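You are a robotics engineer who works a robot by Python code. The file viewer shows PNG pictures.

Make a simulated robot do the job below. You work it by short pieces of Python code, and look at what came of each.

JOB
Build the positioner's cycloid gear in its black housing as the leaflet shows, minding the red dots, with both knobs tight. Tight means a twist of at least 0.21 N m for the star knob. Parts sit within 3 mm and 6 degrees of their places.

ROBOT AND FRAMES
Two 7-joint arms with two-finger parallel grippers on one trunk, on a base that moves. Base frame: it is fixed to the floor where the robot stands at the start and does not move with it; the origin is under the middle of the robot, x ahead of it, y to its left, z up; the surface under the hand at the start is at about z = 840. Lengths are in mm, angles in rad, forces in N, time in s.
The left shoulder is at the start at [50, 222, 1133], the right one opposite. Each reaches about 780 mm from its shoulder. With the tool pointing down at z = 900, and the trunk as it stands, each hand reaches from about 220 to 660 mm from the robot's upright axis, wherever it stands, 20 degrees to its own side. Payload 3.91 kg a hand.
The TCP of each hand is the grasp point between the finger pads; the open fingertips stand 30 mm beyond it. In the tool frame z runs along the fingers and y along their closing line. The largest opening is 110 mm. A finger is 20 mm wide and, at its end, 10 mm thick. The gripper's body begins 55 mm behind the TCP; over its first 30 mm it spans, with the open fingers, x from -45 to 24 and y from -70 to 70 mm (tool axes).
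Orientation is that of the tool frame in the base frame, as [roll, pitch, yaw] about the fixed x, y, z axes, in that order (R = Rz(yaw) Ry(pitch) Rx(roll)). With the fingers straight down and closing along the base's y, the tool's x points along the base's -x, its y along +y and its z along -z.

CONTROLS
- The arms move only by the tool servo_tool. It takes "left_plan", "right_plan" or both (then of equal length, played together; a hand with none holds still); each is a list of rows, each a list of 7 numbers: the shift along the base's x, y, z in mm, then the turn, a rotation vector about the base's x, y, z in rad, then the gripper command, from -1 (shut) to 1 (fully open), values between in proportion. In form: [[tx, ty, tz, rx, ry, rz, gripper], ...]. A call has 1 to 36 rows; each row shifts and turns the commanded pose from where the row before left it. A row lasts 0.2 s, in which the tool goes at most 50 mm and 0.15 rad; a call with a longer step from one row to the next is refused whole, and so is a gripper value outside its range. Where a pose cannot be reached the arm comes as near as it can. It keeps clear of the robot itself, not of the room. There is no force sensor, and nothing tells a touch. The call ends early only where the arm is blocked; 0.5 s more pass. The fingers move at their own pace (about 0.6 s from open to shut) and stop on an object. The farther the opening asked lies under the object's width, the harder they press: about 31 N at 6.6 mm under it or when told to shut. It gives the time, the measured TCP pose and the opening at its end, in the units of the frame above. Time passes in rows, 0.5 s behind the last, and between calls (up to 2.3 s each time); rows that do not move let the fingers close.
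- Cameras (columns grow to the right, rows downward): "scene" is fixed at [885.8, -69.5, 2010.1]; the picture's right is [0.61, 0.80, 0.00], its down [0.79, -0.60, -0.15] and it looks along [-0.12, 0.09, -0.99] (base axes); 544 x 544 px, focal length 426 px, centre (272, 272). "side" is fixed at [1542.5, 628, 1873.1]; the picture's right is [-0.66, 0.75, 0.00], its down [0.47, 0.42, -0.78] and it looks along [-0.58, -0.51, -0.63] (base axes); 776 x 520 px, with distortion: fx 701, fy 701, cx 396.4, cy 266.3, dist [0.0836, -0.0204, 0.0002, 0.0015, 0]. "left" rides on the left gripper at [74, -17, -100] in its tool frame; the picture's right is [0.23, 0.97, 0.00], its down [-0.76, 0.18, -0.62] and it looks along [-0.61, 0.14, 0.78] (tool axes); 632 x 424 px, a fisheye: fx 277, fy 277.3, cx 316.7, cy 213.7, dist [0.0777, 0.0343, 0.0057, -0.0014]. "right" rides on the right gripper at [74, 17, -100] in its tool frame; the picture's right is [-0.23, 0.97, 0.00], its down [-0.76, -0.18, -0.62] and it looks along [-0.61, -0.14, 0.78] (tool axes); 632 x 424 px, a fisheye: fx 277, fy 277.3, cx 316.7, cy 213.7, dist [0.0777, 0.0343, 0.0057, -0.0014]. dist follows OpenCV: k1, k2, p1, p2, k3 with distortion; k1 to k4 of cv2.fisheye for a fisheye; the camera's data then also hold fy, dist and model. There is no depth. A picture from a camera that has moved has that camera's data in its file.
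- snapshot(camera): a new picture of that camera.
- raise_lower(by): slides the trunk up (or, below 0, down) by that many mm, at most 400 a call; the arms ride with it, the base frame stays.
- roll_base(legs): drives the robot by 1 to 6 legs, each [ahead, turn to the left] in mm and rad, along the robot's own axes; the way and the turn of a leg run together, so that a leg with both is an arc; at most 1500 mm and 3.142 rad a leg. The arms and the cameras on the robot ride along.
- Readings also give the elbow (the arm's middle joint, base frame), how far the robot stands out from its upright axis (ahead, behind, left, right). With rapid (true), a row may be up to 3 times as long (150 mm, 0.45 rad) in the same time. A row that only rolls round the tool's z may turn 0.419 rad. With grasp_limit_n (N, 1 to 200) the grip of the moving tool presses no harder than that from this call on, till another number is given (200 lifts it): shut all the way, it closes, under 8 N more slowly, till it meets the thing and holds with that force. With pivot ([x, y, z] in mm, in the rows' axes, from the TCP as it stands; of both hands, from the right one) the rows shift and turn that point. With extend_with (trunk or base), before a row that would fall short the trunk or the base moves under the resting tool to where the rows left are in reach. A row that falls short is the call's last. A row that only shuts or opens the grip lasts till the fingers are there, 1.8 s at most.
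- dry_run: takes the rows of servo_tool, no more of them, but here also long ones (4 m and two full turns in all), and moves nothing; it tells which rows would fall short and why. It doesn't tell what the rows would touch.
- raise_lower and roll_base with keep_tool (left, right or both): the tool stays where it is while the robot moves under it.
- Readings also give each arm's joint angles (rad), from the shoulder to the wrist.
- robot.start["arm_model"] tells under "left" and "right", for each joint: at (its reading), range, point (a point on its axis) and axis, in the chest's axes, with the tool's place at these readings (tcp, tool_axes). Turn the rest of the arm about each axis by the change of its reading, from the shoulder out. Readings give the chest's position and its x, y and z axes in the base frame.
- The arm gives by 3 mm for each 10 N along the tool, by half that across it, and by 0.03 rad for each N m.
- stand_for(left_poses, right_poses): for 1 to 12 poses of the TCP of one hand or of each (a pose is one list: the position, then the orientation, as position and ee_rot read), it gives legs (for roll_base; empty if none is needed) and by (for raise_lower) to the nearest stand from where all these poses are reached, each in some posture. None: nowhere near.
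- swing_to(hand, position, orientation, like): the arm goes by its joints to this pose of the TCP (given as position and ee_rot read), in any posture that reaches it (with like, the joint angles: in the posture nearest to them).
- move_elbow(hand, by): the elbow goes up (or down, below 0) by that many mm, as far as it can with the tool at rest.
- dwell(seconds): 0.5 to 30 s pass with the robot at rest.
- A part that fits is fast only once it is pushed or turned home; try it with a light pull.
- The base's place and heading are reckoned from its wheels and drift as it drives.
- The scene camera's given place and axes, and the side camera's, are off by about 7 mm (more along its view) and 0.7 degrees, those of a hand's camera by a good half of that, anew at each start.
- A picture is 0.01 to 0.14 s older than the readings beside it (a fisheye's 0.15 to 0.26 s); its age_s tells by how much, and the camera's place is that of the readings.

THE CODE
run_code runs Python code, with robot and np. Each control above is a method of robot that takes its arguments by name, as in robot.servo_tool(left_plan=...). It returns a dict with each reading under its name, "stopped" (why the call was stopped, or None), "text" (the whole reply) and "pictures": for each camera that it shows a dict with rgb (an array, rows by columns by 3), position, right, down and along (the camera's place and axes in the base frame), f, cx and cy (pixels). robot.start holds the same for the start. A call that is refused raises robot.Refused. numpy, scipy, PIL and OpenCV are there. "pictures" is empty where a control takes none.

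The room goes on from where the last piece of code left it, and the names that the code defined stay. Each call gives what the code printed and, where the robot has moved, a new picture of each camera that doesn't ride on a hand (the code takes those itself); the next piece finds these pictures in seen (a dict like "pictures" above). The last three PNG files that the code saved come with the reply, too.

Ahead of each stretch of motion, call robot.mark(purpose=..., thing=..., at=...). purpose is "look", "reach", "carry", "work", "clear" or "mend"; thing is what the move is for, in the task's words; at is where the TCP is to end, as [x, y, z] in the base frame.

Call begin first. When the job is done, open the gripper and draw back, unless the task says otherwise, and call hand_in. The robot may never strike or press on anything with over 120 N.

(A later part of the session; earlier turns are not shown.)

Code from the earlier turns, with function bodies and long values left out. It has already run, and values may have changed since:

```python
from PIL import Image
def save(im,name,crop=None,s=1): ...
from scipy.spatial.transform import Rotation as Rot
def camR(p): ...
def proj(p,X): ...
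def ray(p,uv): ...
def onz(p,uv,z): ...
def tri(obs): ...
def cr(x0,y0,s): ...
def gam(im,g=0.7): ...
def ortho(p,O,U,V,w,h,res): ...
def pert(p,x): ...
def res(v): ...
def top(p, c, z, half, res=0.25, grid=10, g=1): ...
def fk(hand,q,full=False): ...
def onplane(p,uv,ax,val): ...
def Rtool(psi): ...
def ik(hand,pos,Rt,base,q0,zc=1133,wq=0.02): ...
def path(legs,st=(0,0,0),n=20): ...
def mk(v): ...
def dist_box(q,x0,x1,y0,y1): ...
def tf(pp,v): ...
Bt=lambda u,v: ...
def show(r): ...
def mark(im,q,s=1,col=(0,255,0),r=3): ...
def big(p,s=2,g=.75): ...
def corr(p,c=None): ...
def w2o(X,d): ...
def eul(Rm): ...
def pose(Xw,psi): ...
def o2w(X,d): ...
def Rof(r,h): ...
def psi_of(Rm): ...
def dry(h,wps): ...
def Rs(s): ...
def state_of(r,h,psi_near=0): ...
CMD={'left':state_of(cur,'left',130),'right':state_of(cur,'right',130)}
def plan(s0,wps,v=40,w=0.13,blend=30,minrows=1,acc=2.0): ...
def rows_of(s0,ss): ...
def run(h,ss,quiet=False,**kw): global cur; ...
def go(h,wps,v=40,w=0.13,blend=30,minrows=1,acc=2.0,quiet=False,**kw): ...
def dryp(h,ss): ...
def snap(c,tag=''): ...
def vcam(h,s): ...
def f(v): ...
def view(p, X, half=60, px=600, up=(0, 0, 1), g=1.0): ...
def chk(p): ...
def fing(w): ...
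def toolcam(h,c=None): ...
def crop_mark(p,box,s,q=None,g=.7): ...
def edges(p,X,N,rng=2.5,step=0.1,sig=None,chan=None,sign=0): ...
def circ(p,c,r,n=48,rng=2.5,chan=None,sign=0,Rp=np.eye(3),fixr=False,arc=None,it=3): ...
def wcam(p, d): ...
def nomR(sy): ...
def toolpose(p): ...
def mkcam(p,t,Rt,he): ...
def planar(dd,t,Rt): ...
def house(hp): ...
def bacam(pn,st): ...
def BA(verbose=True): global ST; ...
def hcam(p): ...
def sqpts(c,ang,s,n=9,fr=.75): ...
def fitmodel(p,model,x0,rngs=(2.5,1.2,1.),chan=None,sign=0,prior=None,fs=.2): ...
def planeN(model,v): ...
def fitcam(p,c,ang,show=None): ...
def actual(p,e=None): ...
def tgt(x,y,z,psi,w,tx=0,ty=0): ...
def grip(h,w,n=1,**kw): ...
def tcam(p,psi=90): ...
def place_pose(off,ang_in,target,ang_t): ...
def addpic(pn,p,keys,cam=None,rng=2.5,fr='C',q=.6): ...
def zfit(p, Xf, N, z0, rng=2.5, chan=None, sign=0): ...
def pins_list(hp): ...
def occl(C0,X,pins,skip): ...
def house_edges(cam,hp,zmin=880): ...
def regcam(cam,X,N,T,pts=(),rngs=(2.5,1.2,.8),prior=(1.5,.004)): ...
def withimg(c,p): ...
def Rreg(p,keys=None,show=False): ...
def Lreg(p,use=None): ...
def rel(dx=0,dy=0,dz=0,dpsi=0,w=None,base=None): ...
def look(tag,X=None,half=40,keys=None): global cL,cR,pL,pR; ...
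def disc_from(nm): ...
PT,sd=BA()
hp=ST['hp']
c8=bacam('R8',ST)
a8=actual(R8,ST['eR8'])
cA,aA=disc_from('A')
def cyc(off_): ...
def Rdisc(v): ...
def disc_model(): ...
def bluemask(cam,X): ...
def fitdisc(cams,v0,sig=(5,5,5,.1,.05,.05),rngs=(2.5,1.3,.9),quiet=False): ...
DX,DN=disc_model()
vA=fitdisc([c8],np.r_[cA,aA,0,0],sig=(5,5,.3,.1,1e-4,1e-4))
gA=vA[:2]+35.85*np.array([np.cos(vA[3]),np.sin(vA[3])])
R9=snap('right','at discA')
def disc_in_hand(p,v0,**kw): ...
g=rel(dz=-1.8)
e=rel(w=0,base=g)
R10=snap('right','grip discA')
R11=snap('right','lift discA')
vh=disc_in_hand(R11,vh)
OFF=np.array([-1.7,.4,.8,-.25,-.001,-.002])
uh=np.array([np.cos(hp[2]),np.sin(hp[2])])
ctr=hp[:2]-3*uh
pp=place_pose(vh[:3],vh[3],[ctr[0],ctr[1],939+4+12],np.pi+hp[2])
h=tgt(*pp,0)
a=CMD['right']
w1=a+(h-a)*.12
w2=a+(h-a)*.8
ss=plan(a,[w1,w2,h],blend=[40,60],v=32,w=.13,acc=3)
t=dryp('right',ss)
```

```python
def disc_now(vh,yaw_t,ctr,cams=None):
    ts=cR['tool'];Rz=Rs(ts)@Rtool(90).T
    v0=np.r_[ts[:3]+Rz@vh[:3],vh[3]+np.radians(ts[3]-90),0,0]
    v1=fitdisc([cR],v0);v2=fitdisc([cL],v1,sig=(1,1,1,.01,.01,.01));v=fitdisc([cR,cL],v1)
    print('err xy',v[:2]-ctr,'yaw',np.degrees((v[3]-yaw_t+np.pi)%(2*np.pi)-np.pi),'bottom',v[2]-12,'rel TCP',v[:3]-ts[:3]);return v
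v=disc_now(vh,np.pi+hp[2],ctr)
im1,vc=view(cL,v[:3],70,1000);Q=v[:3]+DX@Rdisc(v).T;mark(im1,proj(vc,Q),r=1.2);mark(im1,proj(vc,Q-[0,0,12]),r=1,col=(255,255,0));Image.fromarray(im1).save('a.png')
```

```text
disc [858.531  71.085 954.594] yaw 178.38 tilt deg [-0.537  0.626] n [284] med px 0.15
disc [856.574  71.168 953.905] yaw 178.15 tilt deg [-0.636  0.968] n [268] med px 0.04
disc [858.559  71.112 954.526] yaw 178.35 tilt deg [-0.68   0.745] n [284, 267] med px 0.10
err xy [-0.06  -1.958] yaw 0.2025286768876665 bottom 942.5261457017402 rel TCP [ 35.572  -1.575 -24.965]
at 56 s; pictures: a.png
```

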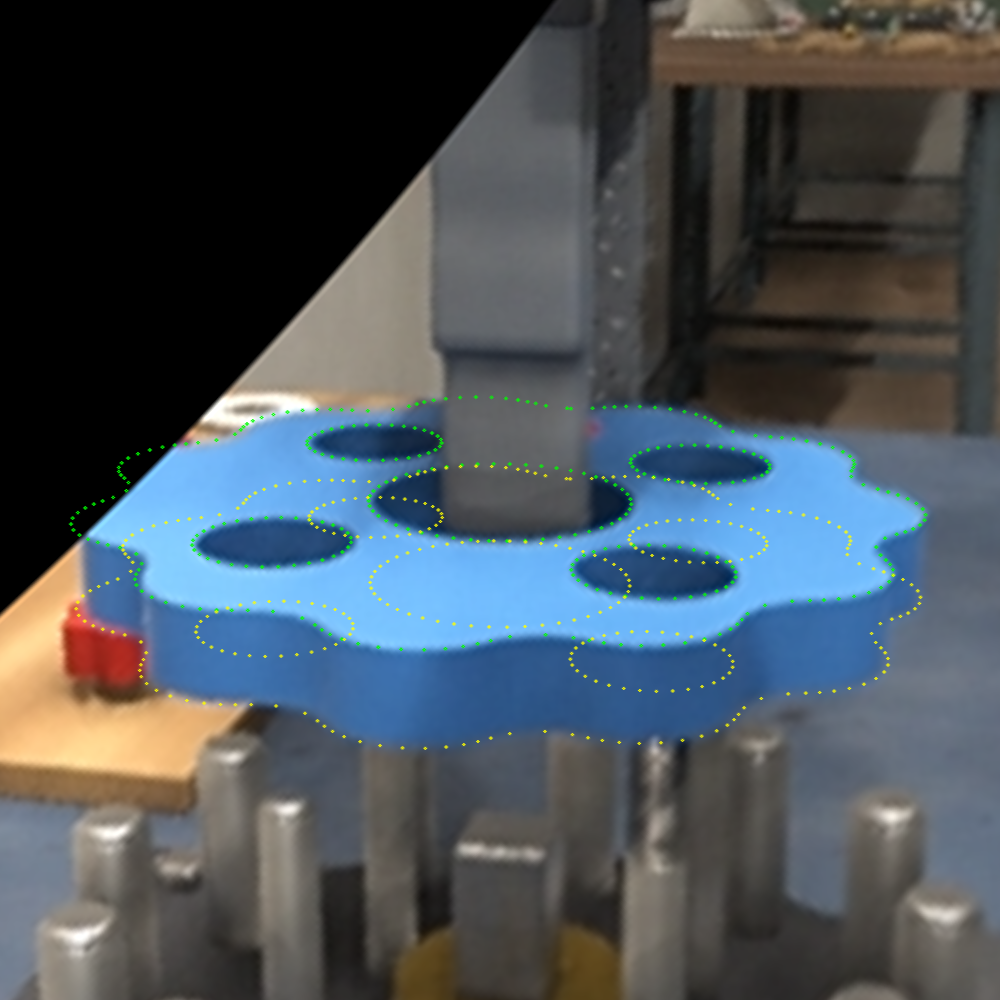

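```python
def st_from(t,Rt,w):
    s=state_of({'x_position':t,'x_ee_rot':Rot.from_matrix(Rt).as_euler('xyz'),'x_grip_width':w},'x',CMD['right'][3]);return s
def moved(v,vt,gain=1.):
    """command that takes a held part from pose v to vt (xyz, yaw, tilts)"""
    dR=Rdisc(vt)@Rdisc(v).T;ts=cR['tool'];t2=vt[:3]+dR@(ts[:3]-v[:3]);c=CMD['right']
    return st_from(c[:3]+t2-ts[:3],dR@Rs(c),c[6])
vt=np.r_[ctr,903.5+12,np.pi+hp[2],0,0];e=moved(v,vt);print(e-CMD['right'])
w1=e.copy();w1[2]=CMD['right'][2]-2
run('right',np.r_[[w1],plan(w1,[e],v=12,acc=1.5)])
look('discA low',[hp[0],hp[1],905],75);v=disc_now(vh,np.pi+hp[2],ctr)
```

```text
[ -0.257   1.791 -39.474  -0.201   0.012  -0.013   0.   ]
t 57.7 cmd [824.482  76.092 939.133  88.541   0.013  -0.011   0.   ] 
   meas-cmd [-1.082  0.008  0.467 -0.082  0.002 -0.002] width 40.2 q [1.522, 0.644, -1.536, 1.981, -1.597, 1.574, -1.084] chest [657.3, 440.1, 1135.5]
Rreg [ 1.002 -0.702 -0.111] [-0.009 -0.046 -0.006] ['r2', 'r3', 'r4', 'r5', 'p0', 'p1', 'p2', 'p3', 'bolt1', 'bolt3', 'bolt4'] med px 0.07
Lreg [ 1.037  0.388 -1.643] [-0.026  0.077  0.146] [0, 1, 2, 3, 4, 5, 6, 8, 10, 11, 12, 13, 14] shift [0.875 1.423] med px 0.09
tool [823.794  75.387 939.031  88.489   0.014  -0.014] off [-0.688 -0.705 -0.103 -0.052  0.001 -0.003]
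disc [859.774  73.995 914.806] yaw 178.12 tilt deg [ 0.277 -0.45 ] n [282] med px 0.15
disc [857.489  73.895 914.243] yaw 177.96 tilt deg [ 0.417 -0.317] n [250] med px 0.04
disc [859.685  74.156 915.138] yaw 178.15 tilt deg [ 0.475 -0.58 ] n [280, 242] med px 0.10
err xy [1.066 1.086] yaw 0.001940044669095937 bottom 903.1380424895636 rel TCP [ 35.892  -1.231 -23.892]
at 58 s; pictures: scene, side, b.png
```

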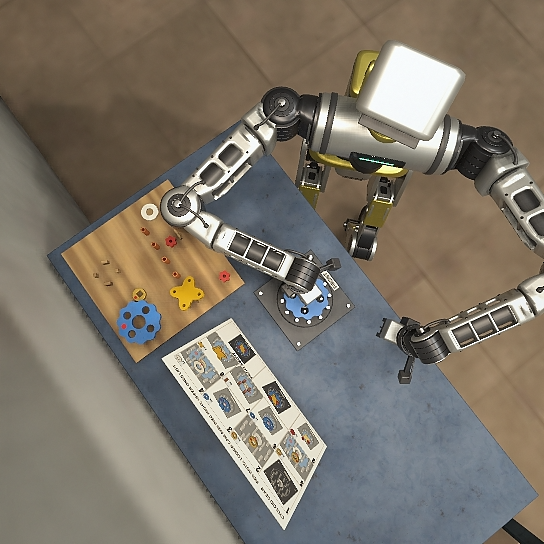

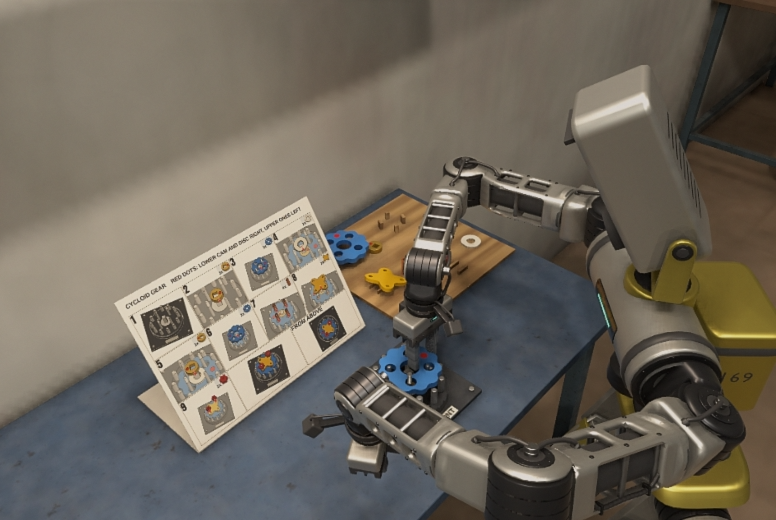

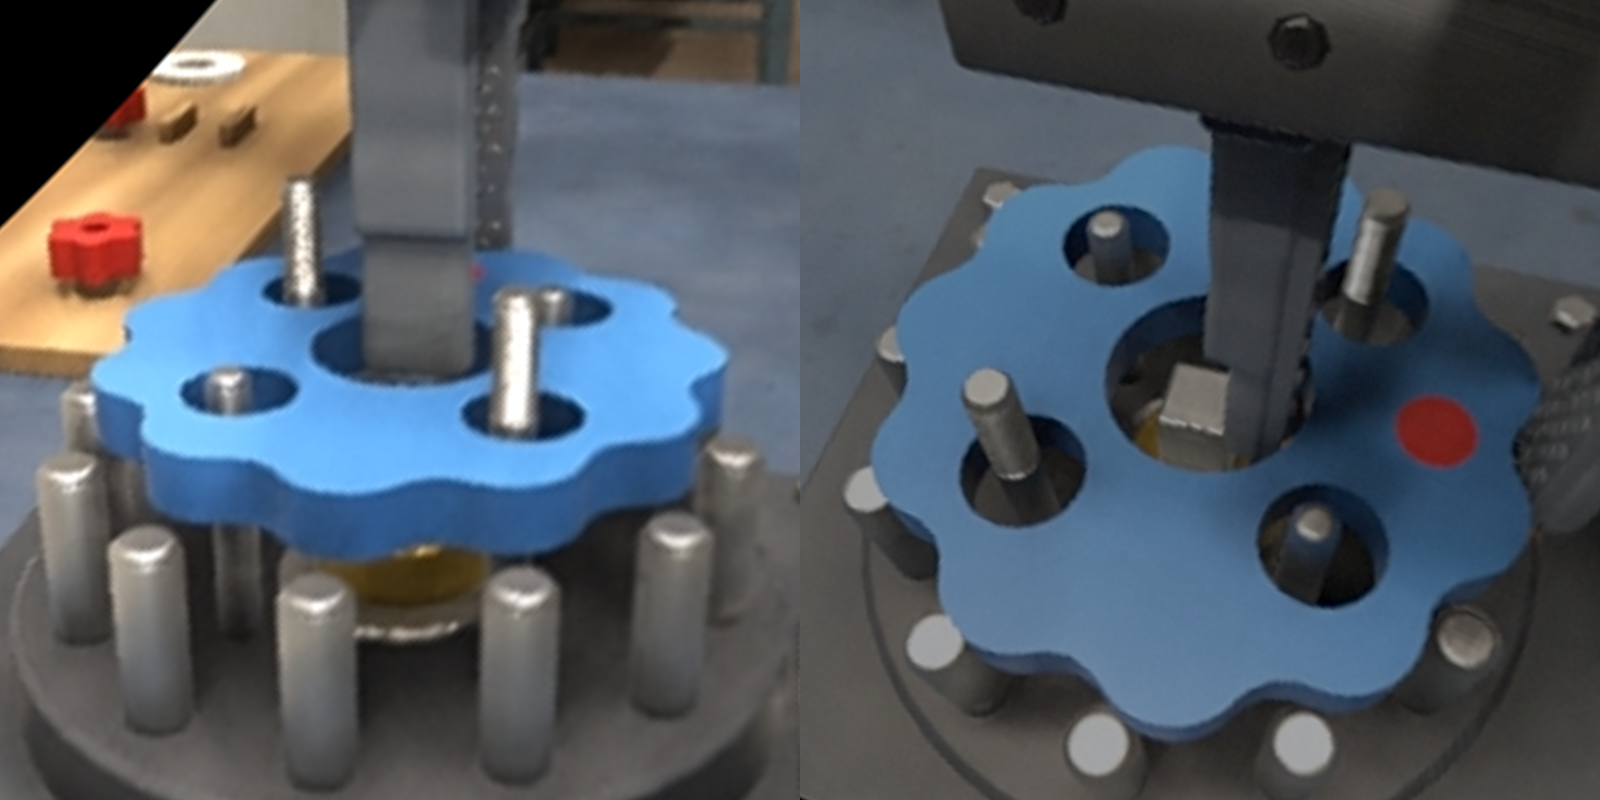

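```python
vt=np.r_[ctr,903+12,np.pi+hp[2],v[4]*.5,v[5]*.5];e=moved(v,vt);print(e-CMD['right'])
run('right',[e,rel(dz=-1,base=e),rel(dz=-3,base=e),rel(dz=-5.5,base=e)])
look('discA in ring',[hp[0],hp[1],905],75);v=disc_now(vh,np.pi+hp[2],ctr)
```

```text
[-0.944 -0.986  0.038 -0.002 -0.004  0.005  0.   ]
t 58.8 cmd [823.537  75.106 933.671  88.539   0.009  -0.006   0.   ] 
   meas-cmd [-1.237 -0.106  1.429 -0.076  0.001 -0.002] width 40.2 q [1.517, 0.646, -1.543, 1.981, -1.609, 1.571, -1.084] chest [657.3, 440.1, 1135.5]
Rreg [ 0.598 -0.331  0.572] [ 0.006 -0.038 -0.061] ['r0', 'r1', 'r2', 'r3', 'r4', 'r5', 'p0', 'p1', 'bolt1', 'bolt3', 'bolt4'] med px 0.13
Lreg [ 1.11   0.129 -1.536] [-0.011  0.076  0.106] [0, 1, 2, 4, 5, 6, 10, 11, 12, 13, 14] shift [0.771 1.409] med px 0.08
tool [822.33   74.151 936.166  88.433   0.009  -0.009] off [-1.208 -0.955  2.494 -0.106  0.    -0.003]
disc [858.198  72.61  911.741] yaw 178.03 tilt deg [ 0.028 -0.196] n [282] med px 0.14
disc [855.889  72.57  911.163] yaw 177.90 tilt deg [ 0.163 -0.074] n [253] med px 0.04
disc [858.098  72.787 912.079] yaw 178.07 tilt deg [ 0.25  -0.342] n [282, 244] med px 0.10
err xy [-0.521 -0.282] yaw -0.07345142721477917 bottom 900.07908439147 rel TCP [ 35.769  -1.364 -24.087]
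at 59 s; pictures: scene, side, b.png
```

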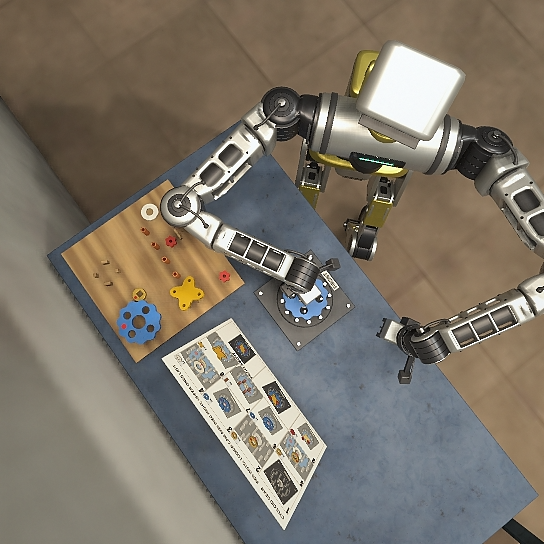

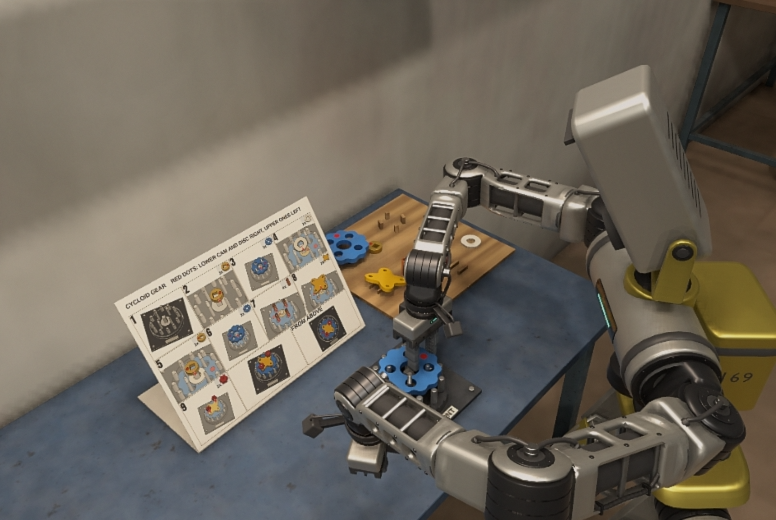

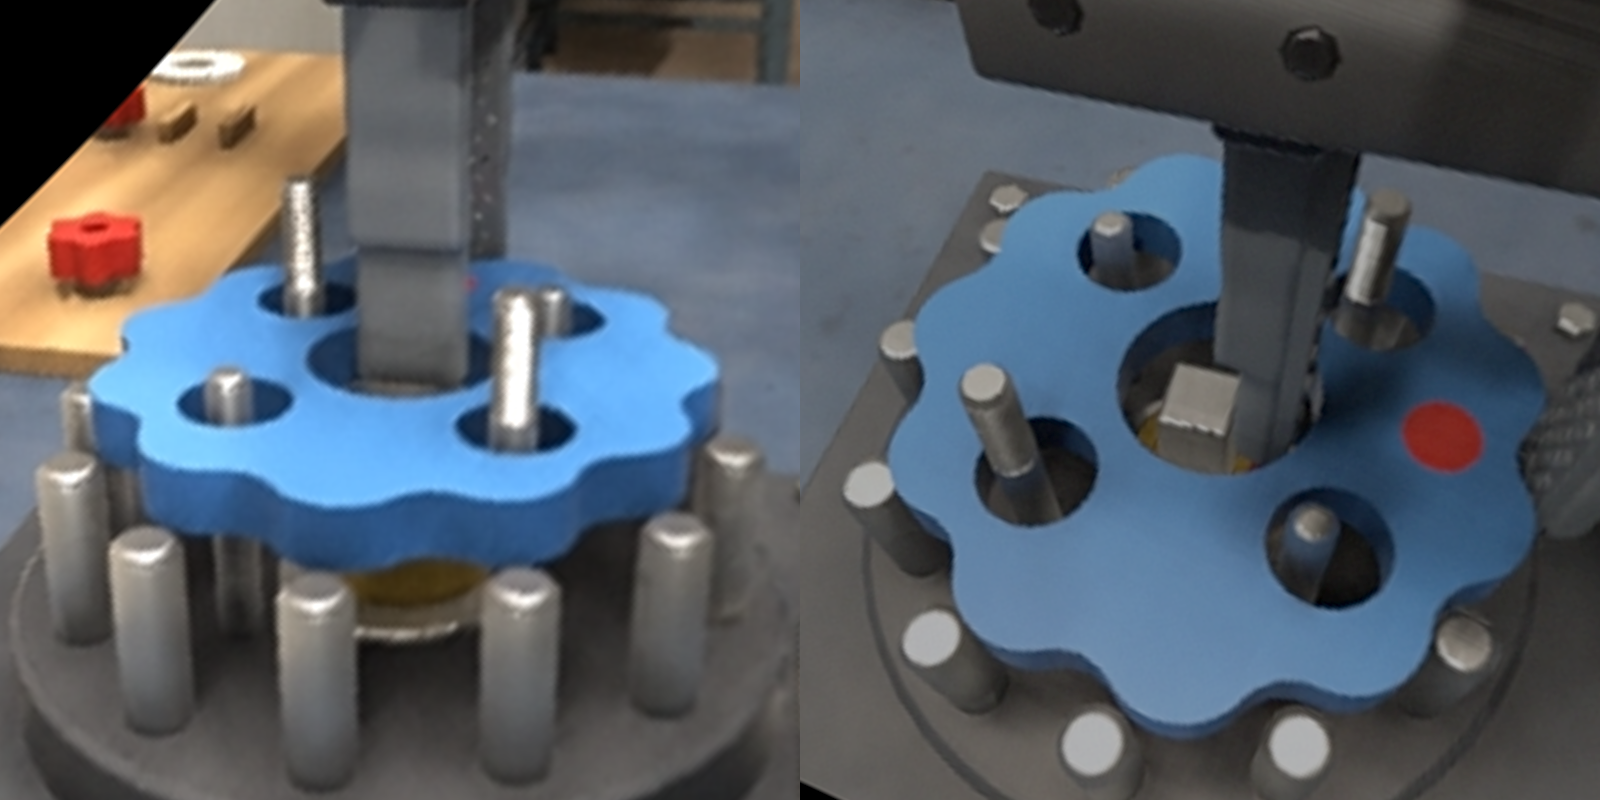

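```python
e=rel(.8,.4,0.3)
run('right',[e,rel(dz=-.8,base=e)])
look('discA in ring',[hp[0],hp[1],905],75);v=disc_now(vh,np.pi+hp[2],ctr)
```

```text
t 59.2 cmd [824.337  75.506 933.171  88.539   0.009  -0.006   0.   ] 
   meas-cmd [-1.937 -0.506  1.829  0.04  -0.003  0.   ] width 40.2 q [1.517, 0.642, -1.543, 1.979, -1.609, 1.576, -1.084] chest [657.1, 440.0, 1135.5]
Rreg [ 0.168 -0.19  -0.969] [ 0.08  -0.082 -0.089] ['r0', 'r1', 'r2', 'r3', 'r4', 'r5', 'p0', 'p1', 'bolt1', 'bolt3', 'bolt4'] med px 0.15
Lreg [ 1.211  0.448 -1.597] [-0.041  0.086  0.132] [0, 1, 2, 4, 5, 6, 8, 10, 11, 12, 13, 14] shift [0.909 1.412] med px 0.05
tool [822.526  74.293 934.847  88.433   0.007  -0.008] off [-1.812 -1.214  1.675 -0.105 -0.001 -0.002]
disc [858.357  72.722 910.438] yaw 178.01 tilt deg [-0.095 -0.055] n [279] med px 0.14
disc [856.081  72.67  909.805] yaw 177.85 tilt deg [ 0.208 -0.043] n [250] med px 0.04
disc [858.259  72.89  910.745] yaw 178.05 tilt deg [ 0.211 -0.268] n [280, 245] med px 0.10
err xy [-0.36  -0.179] yaw -0.0920370545719655 bottom 898.7454097217787 rel TCP [ 35.734  -1.403 -24.101]
at 59 s; pictures: scene, side, b.png
```

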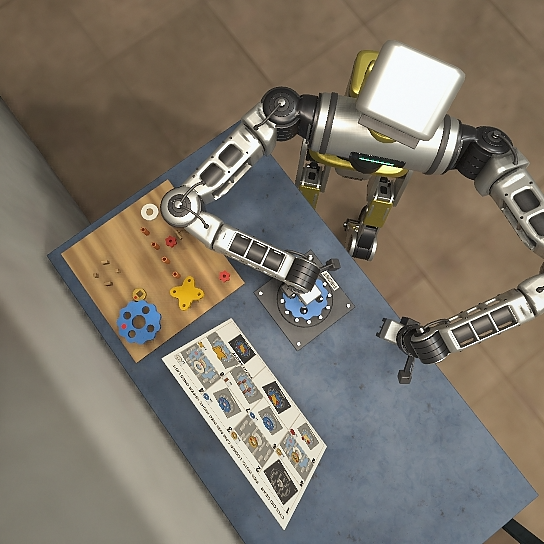

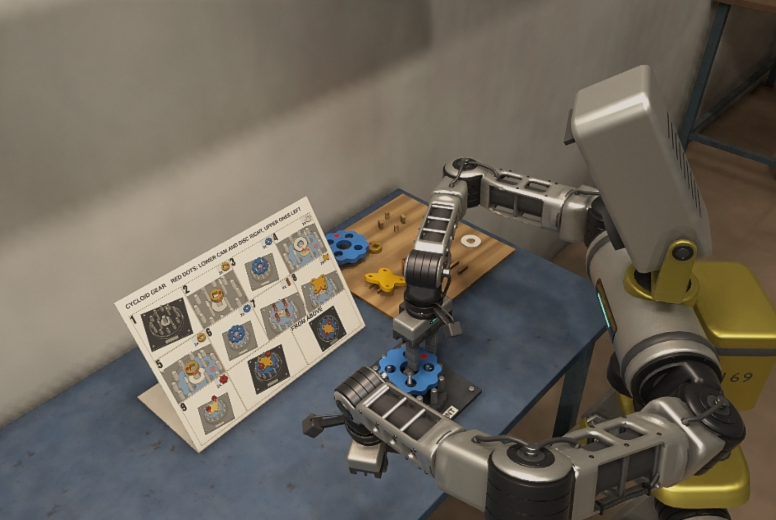

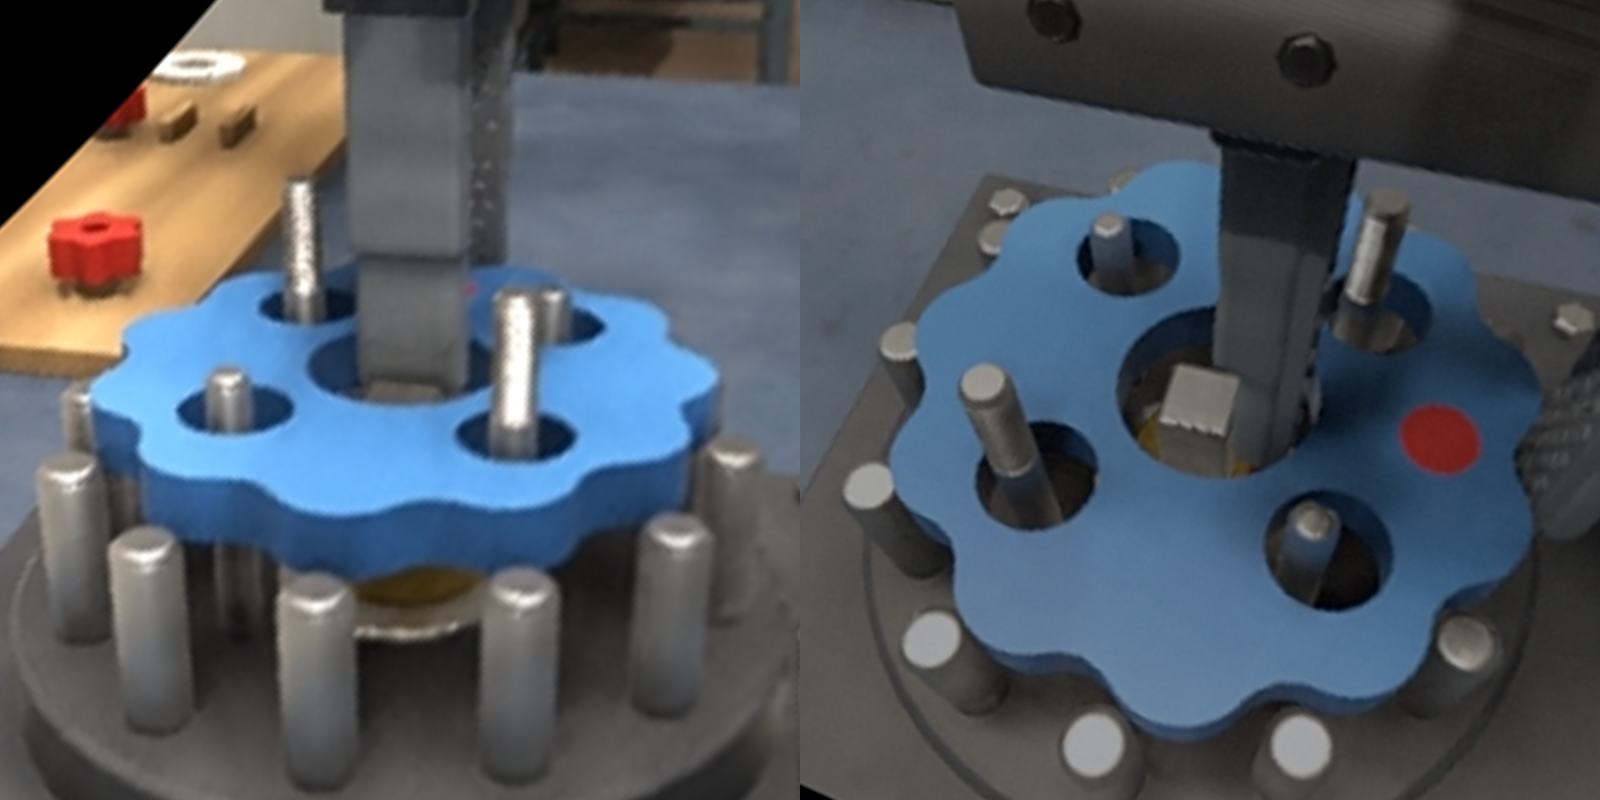

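```python
e=rel(0,0,-2.2);o1=rel(w=44.3,base=e)
run('right',[e,e,o1,o1])
look('discA dropped',[hp[0],hp[1],890],75)
Image.fromarray(big(pR)).save('a.png')
```

```text
t 60.3 cmd [824.337  75.506 930.971  88.539   0.009  -0.006  44.3  ] 
   meas-cmd [-2.537 -0.106  3.529 -0.016  0.001  0.007] width 44.9 q [1.515, 0.639, -1.545, 1.974, -1.606, 1.58, -1.084] chest [656.0, 440.3, 1135.3]
Rreg [ 0.717 -0.486 -0.128] [-0.027 -0.037 -0.053] ['r0', 'r1', 'r2', 'r3', 'r4', 'r5', 'r7', 'r10', 'r11', 'p0', 'p1', 'p2', 'p3', 'bolt1', 'bolt3', 'bolt4'] med px 0.13
Lreg [ 0.69   0.86  -1.621] [-0.083  0.083  0.119] [0, 1, 2, 4, 7, 8, 9, 10, 11, 12, 13, 14] shift [1.052 0.878] med px 0.06
tool [821.521  75.018 934.557  88.44    0.009   0.002] off [-2.817 -0.488  3.585 -0.098  0.     0.008]
at 60 s; pictures: scene, side, b.png, a.png
```

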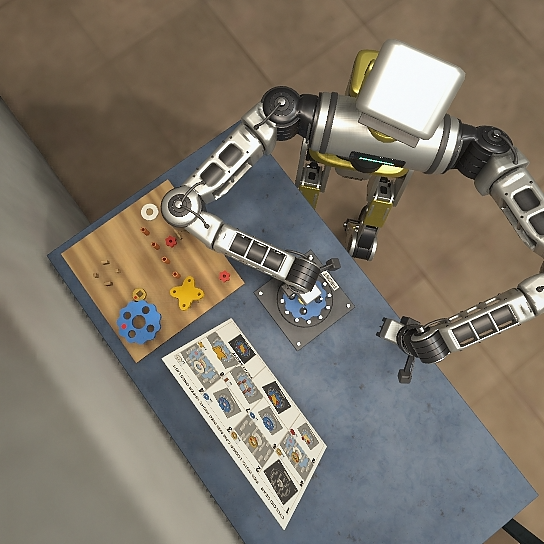

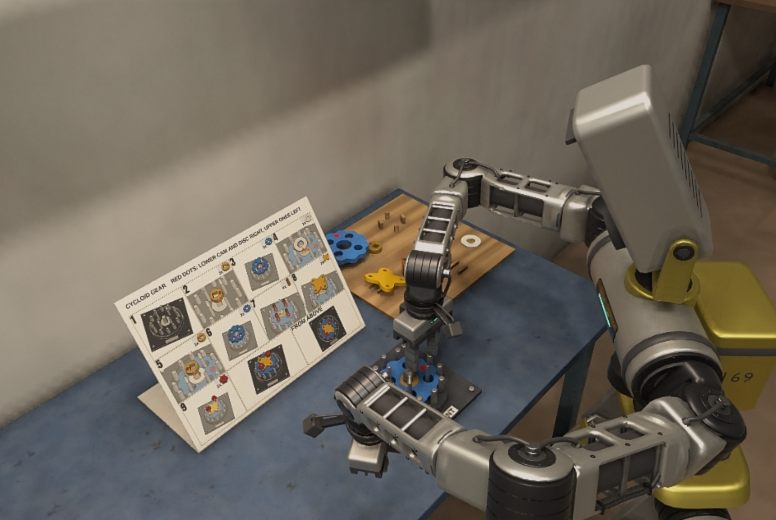

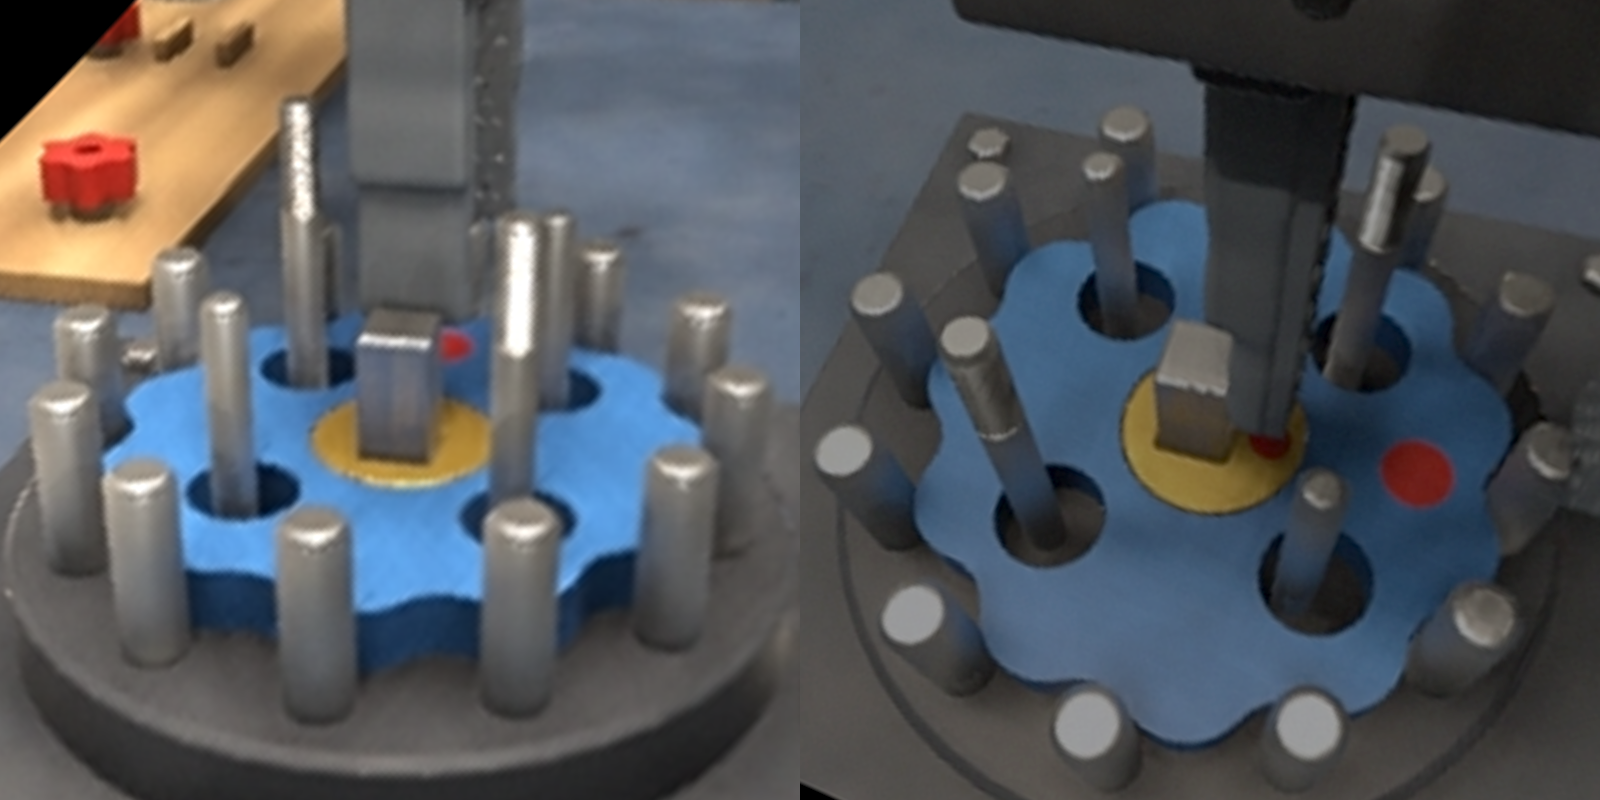

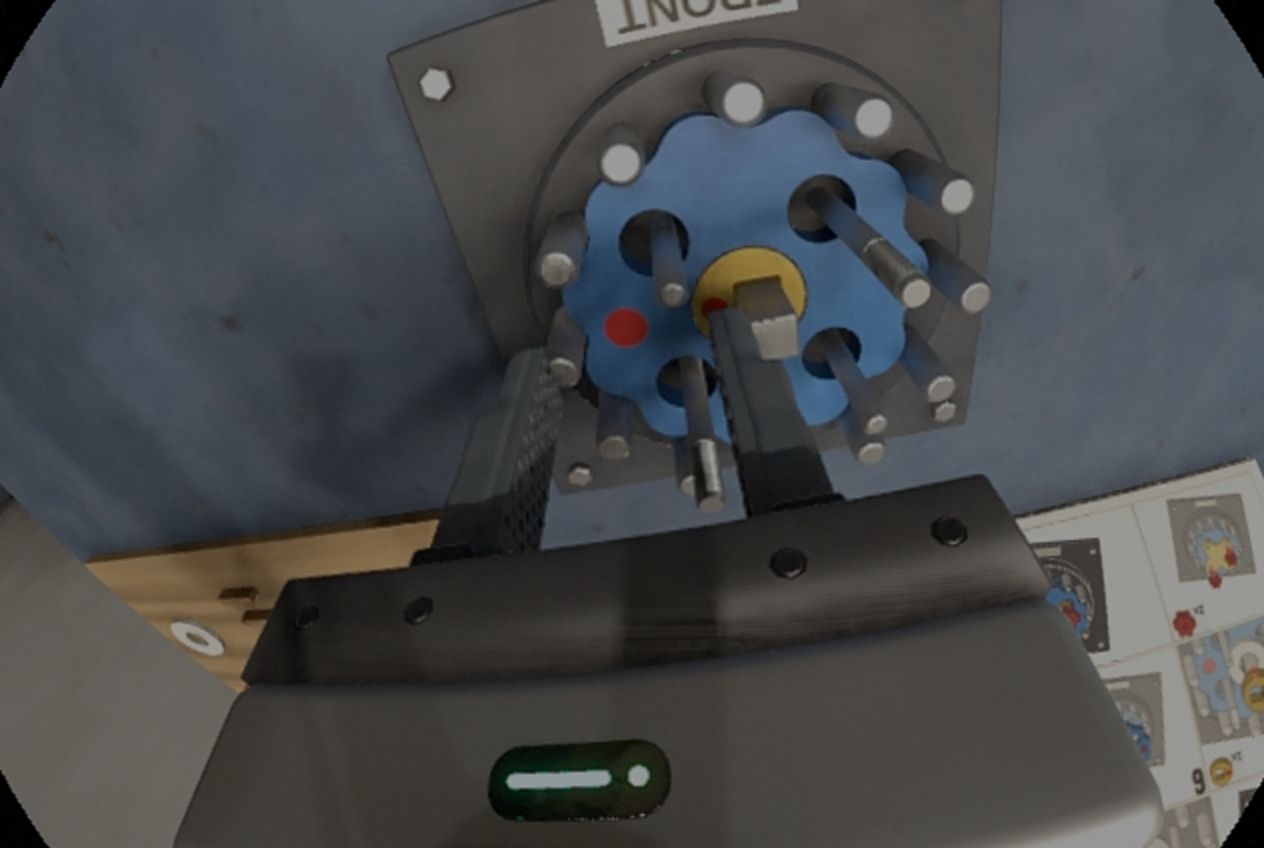

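```python
v1=fitdisc([cR],np.r_[ctr,881,np.pi+hp[2],0,0]);v=fitdisc([cR,cL],v1);print(v[:2]-ctr,np.degrees(v[3]-np.pi-hp[2]))
for c in(cR,cL):
    print(circ(c,[ctr[0],ctr[1],881.],17.6,chan=(1,0,-1),sign=-1,n=72))
im1,vc=view(cL,[ctr[0]+30,ctr[1],878],40,900);Q=v[:3]+DX@Rdisc(v).T;mark(im1,proj(vc,Q),r=1.2);mark(im1,proj(vc,Q-[0,0,12]),r=1,col=(255,255,0));Image.fromarray(im1).save('a.png')
```

```text
disc [858.935  73.056 879.933] yaw 179.25 tilt deg [-0.038 -0.121] n [262] med px 0.17
disc [858.838  73.291 880.43 ] yaw 179.19 tilt deg [ 0.212 -0.16 ] n [262, 188] med px 0.13
[0.219 0.221] 1.0405431720331941
(array([858.717,  73.396, 881.   ]), np.float64(18.12516179642939), np.float64(0.05559773056866647), np.float64(0.7083333333333333))
(array([859.792,  73.243, 881.   ]), np.float64(17.7446074087897), np.float64(0.08792146024380401), np.float64(0.7777777777777778))
at 60 s; pictures: a.png
```

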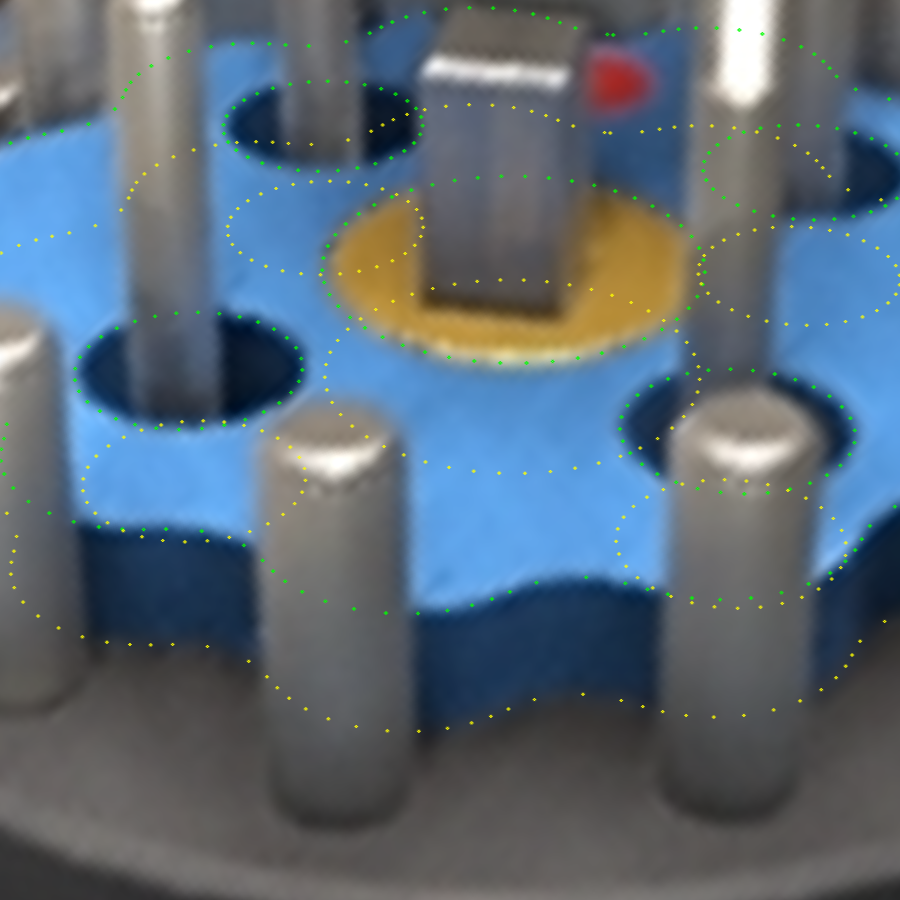

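```python
TIP=33.
OFF=np.array([-1.5,0,1.2,-.2,0,0]);wz=PT['washer'];print(wz)
a=CMD['right'];w1=rel(1,0,0);w1[2]=984;w1[4:6]=0
h=tgt(wz[0],wz[1],912,0,62);w2=h.copy();w2[2]=975;w2[:4]+=(w1-h)[:4]*.15
ss=plan(a,[w1,w2,h],blend=[12,60],v=45,w=.14);t=dryp('right',ss);print(len(ss),t,ss[:5,:4],ss[-5:,:4])
if 'every row' in t:
    robot.mark(purpose='reach',thing='washer',at=[wz[0],wz[1],880.5])
    run('right',ss)
    R12=snap('right','hov washer');c12=hcam(R12);print(actual(R12)-CMD['right'][:6])
    im=big(R12);mark(im,proj(c12,list(PT.values())),2);Image.fromarray(im).save('a.png')
    print(circ(c12,wz,24,chan=(0,0,1),sign=-1,n=72,rng=3.5),circ(c12,wz,10.3,chan=(0,0,1),sign=1,rng=3.5))
```

```text
[ 401.402 -109.941  851.781]
15 every row is in reach [[824.541  75.506 941.791  88.539]
 [825.039  75.456 974.249  88.515]
 [792.352  61.026 984.182  81.641]
 [755.453  44.828 984.385  73.925]
 [718.554  28.629 984.589  66.208]] [[ 497.161  -68.562  983.422   19.911]
 [ 460.716  -84.561  969.378   12.29 ]
 [ 429.771  -98.146  942.623    5.819]
 [ 409.613 -106.995  918.762    1.603]
 [ 402.902 -109.941  910.8      0.2  ]]
t 63.9 cmd [ 402.902 -109.941  910.8      0.2      0.       0.      62.   ] 
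   meas-cmd [-0.802 -2.259  1.     0.029 -0.002 -0.004] width 62.0 q [1.522, 1.894, -1.641, 1.827, -1.583, 1.45, -0.946] chest [656.7, 439.9, 1132.3]
[-1.229 -1.681  1.763  0.061 -0.002 -0.004]
(array([ 401.176, -109.95 ,  851.781]), np.float64(24.12205107746027), np.float64(0.08855385974449285), np.float64(0.9722222222222222)) (array([ 401.213, -109.952,  851.781]), np.float64(10.382245165024461), np.float64(0.10593866999561125), np.float64(0.9791666666666666))
at 64 s; pictures: scene, side, a.png
```

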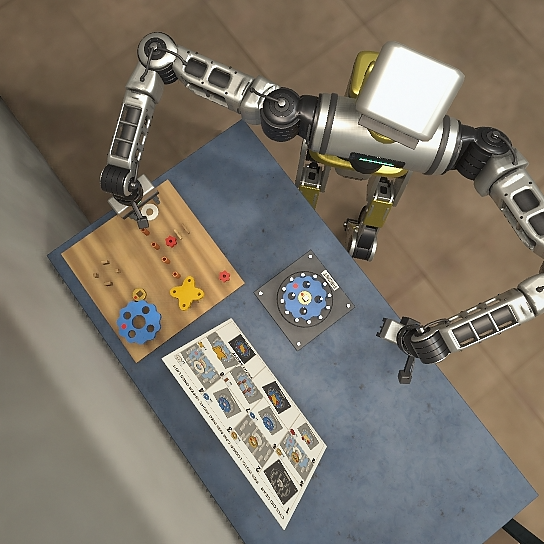

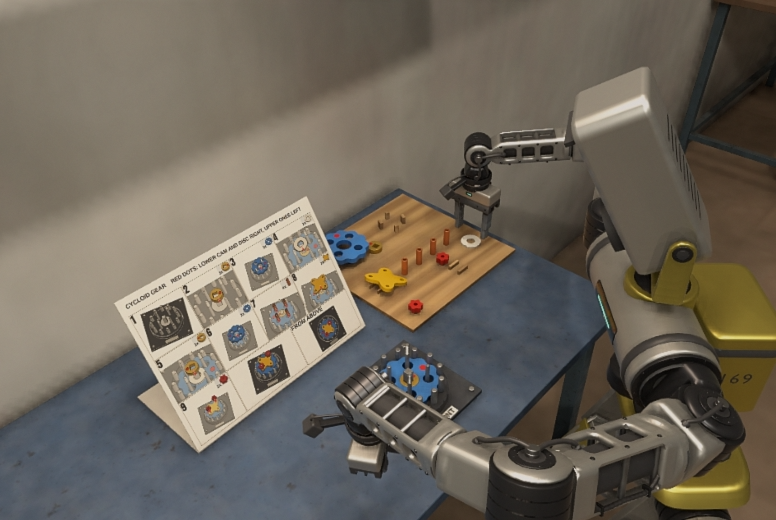

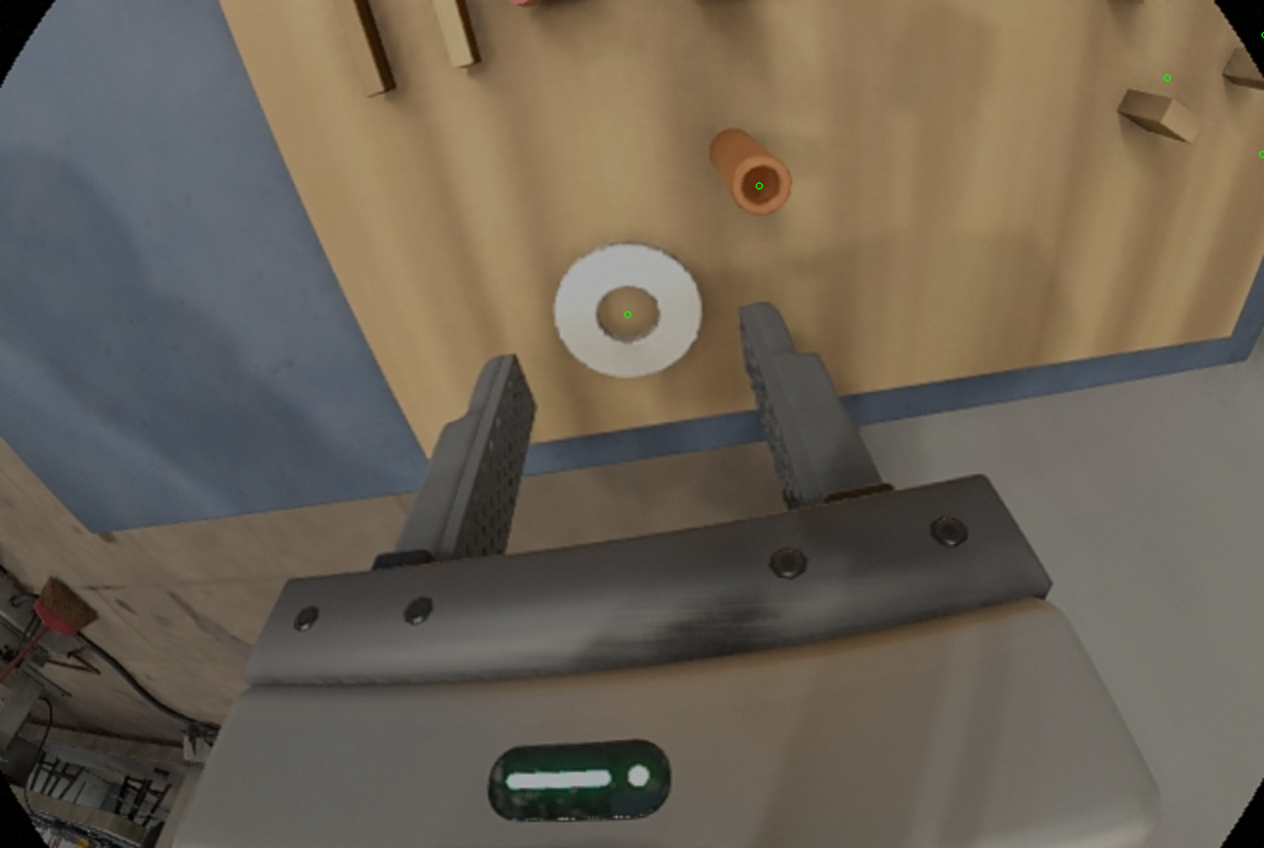

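```python
OFF=np.array([-1.2,-1.3,1.3,0,0,0])
g=tgt(401.2,-109.95,880.2,0,56);e=rel(w=0,base=g)
run('right',np.r_[plan(CMD['right'],[g],v=14,acc=1.5),[g,e]])
R13=snap('right','grip washer');a13=actual(R13);print(a13)
def fitring(c,X,ro=24.1,ri=10.38,Rp=np.eye(3)):
    a=circ(c,X,ro,chan=(0,0,1),sign=-1,n=72,rng=3,Rp=Rp);b=circ(c,X,ri,chan=(0,0,1),sign=1,rng=3,Rp=Rp);print(a,b);return a,b
fitring(tcam(R13),[0,0,-29.])
robot.mark(purpose='carry',thing='washer onto the shaft',at=[hp[0],hp[1],914])
go('right',[rel(dz=30)],v=18)
R14=snap('right','lift washer');fitring(tcam(R14),[0,0,-29.])
Image.fromarray(np.hstack([crop_mark(p,(240,110,400,240),5) for p in(R13,R14)])).save('a.png')
```

```text
t 65.9 cmd [ 402.4  -108.65  878.9     0.      0.      0.      0.  ] 
   meas-cmd [-2.7   -1.15   2.6   -0.229 -0.002 -0.002] width 45.9 q [1.51, 1.885, -1.73, 1.82, -1.606, 1.354, -0.934] chest [657.4, 439.6, 1130.7]
[ 399.58  -109.183  881.429   -0.237   -0.002   -0.002]
(array([ -0.569,   0.891, -29.   ]), np.float64(24.062381563290433), np.float64(0.16596690224738397), np.float64(0.8194444444444444)) (array([ -0.47 ,   0.953, -29.   ]), np.float64(10.406841699936223), np.float64(0.09639423259565214), np.float64(0.8958333333333334))
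t 67.0 cmd [ 402.4  -108.65  908.9     0.      0.      0.      0.  ] 
   meas-cmd [-1.3    0.45   0.7   -0.229 -0.002 -0.004] width 45.9 q [1.52, 1.902, -1.641, 1.836, -1.585, 1.452, -0.937] chest [657.4, 439.6, 1130.7]
(array([ -0.549,   1.001, -29.   ]), np.float64(24.066548591392845), np.float64(0.211199525580243), np.float64(0.6805555555555556)) (array([ -0.603,   0.919, -29.   ]), np.float64(10.370260308361017), np.float64(0.07539004683691347), np.float64(0.8125))
at 67 s; pictures: scene, side, a.png
```

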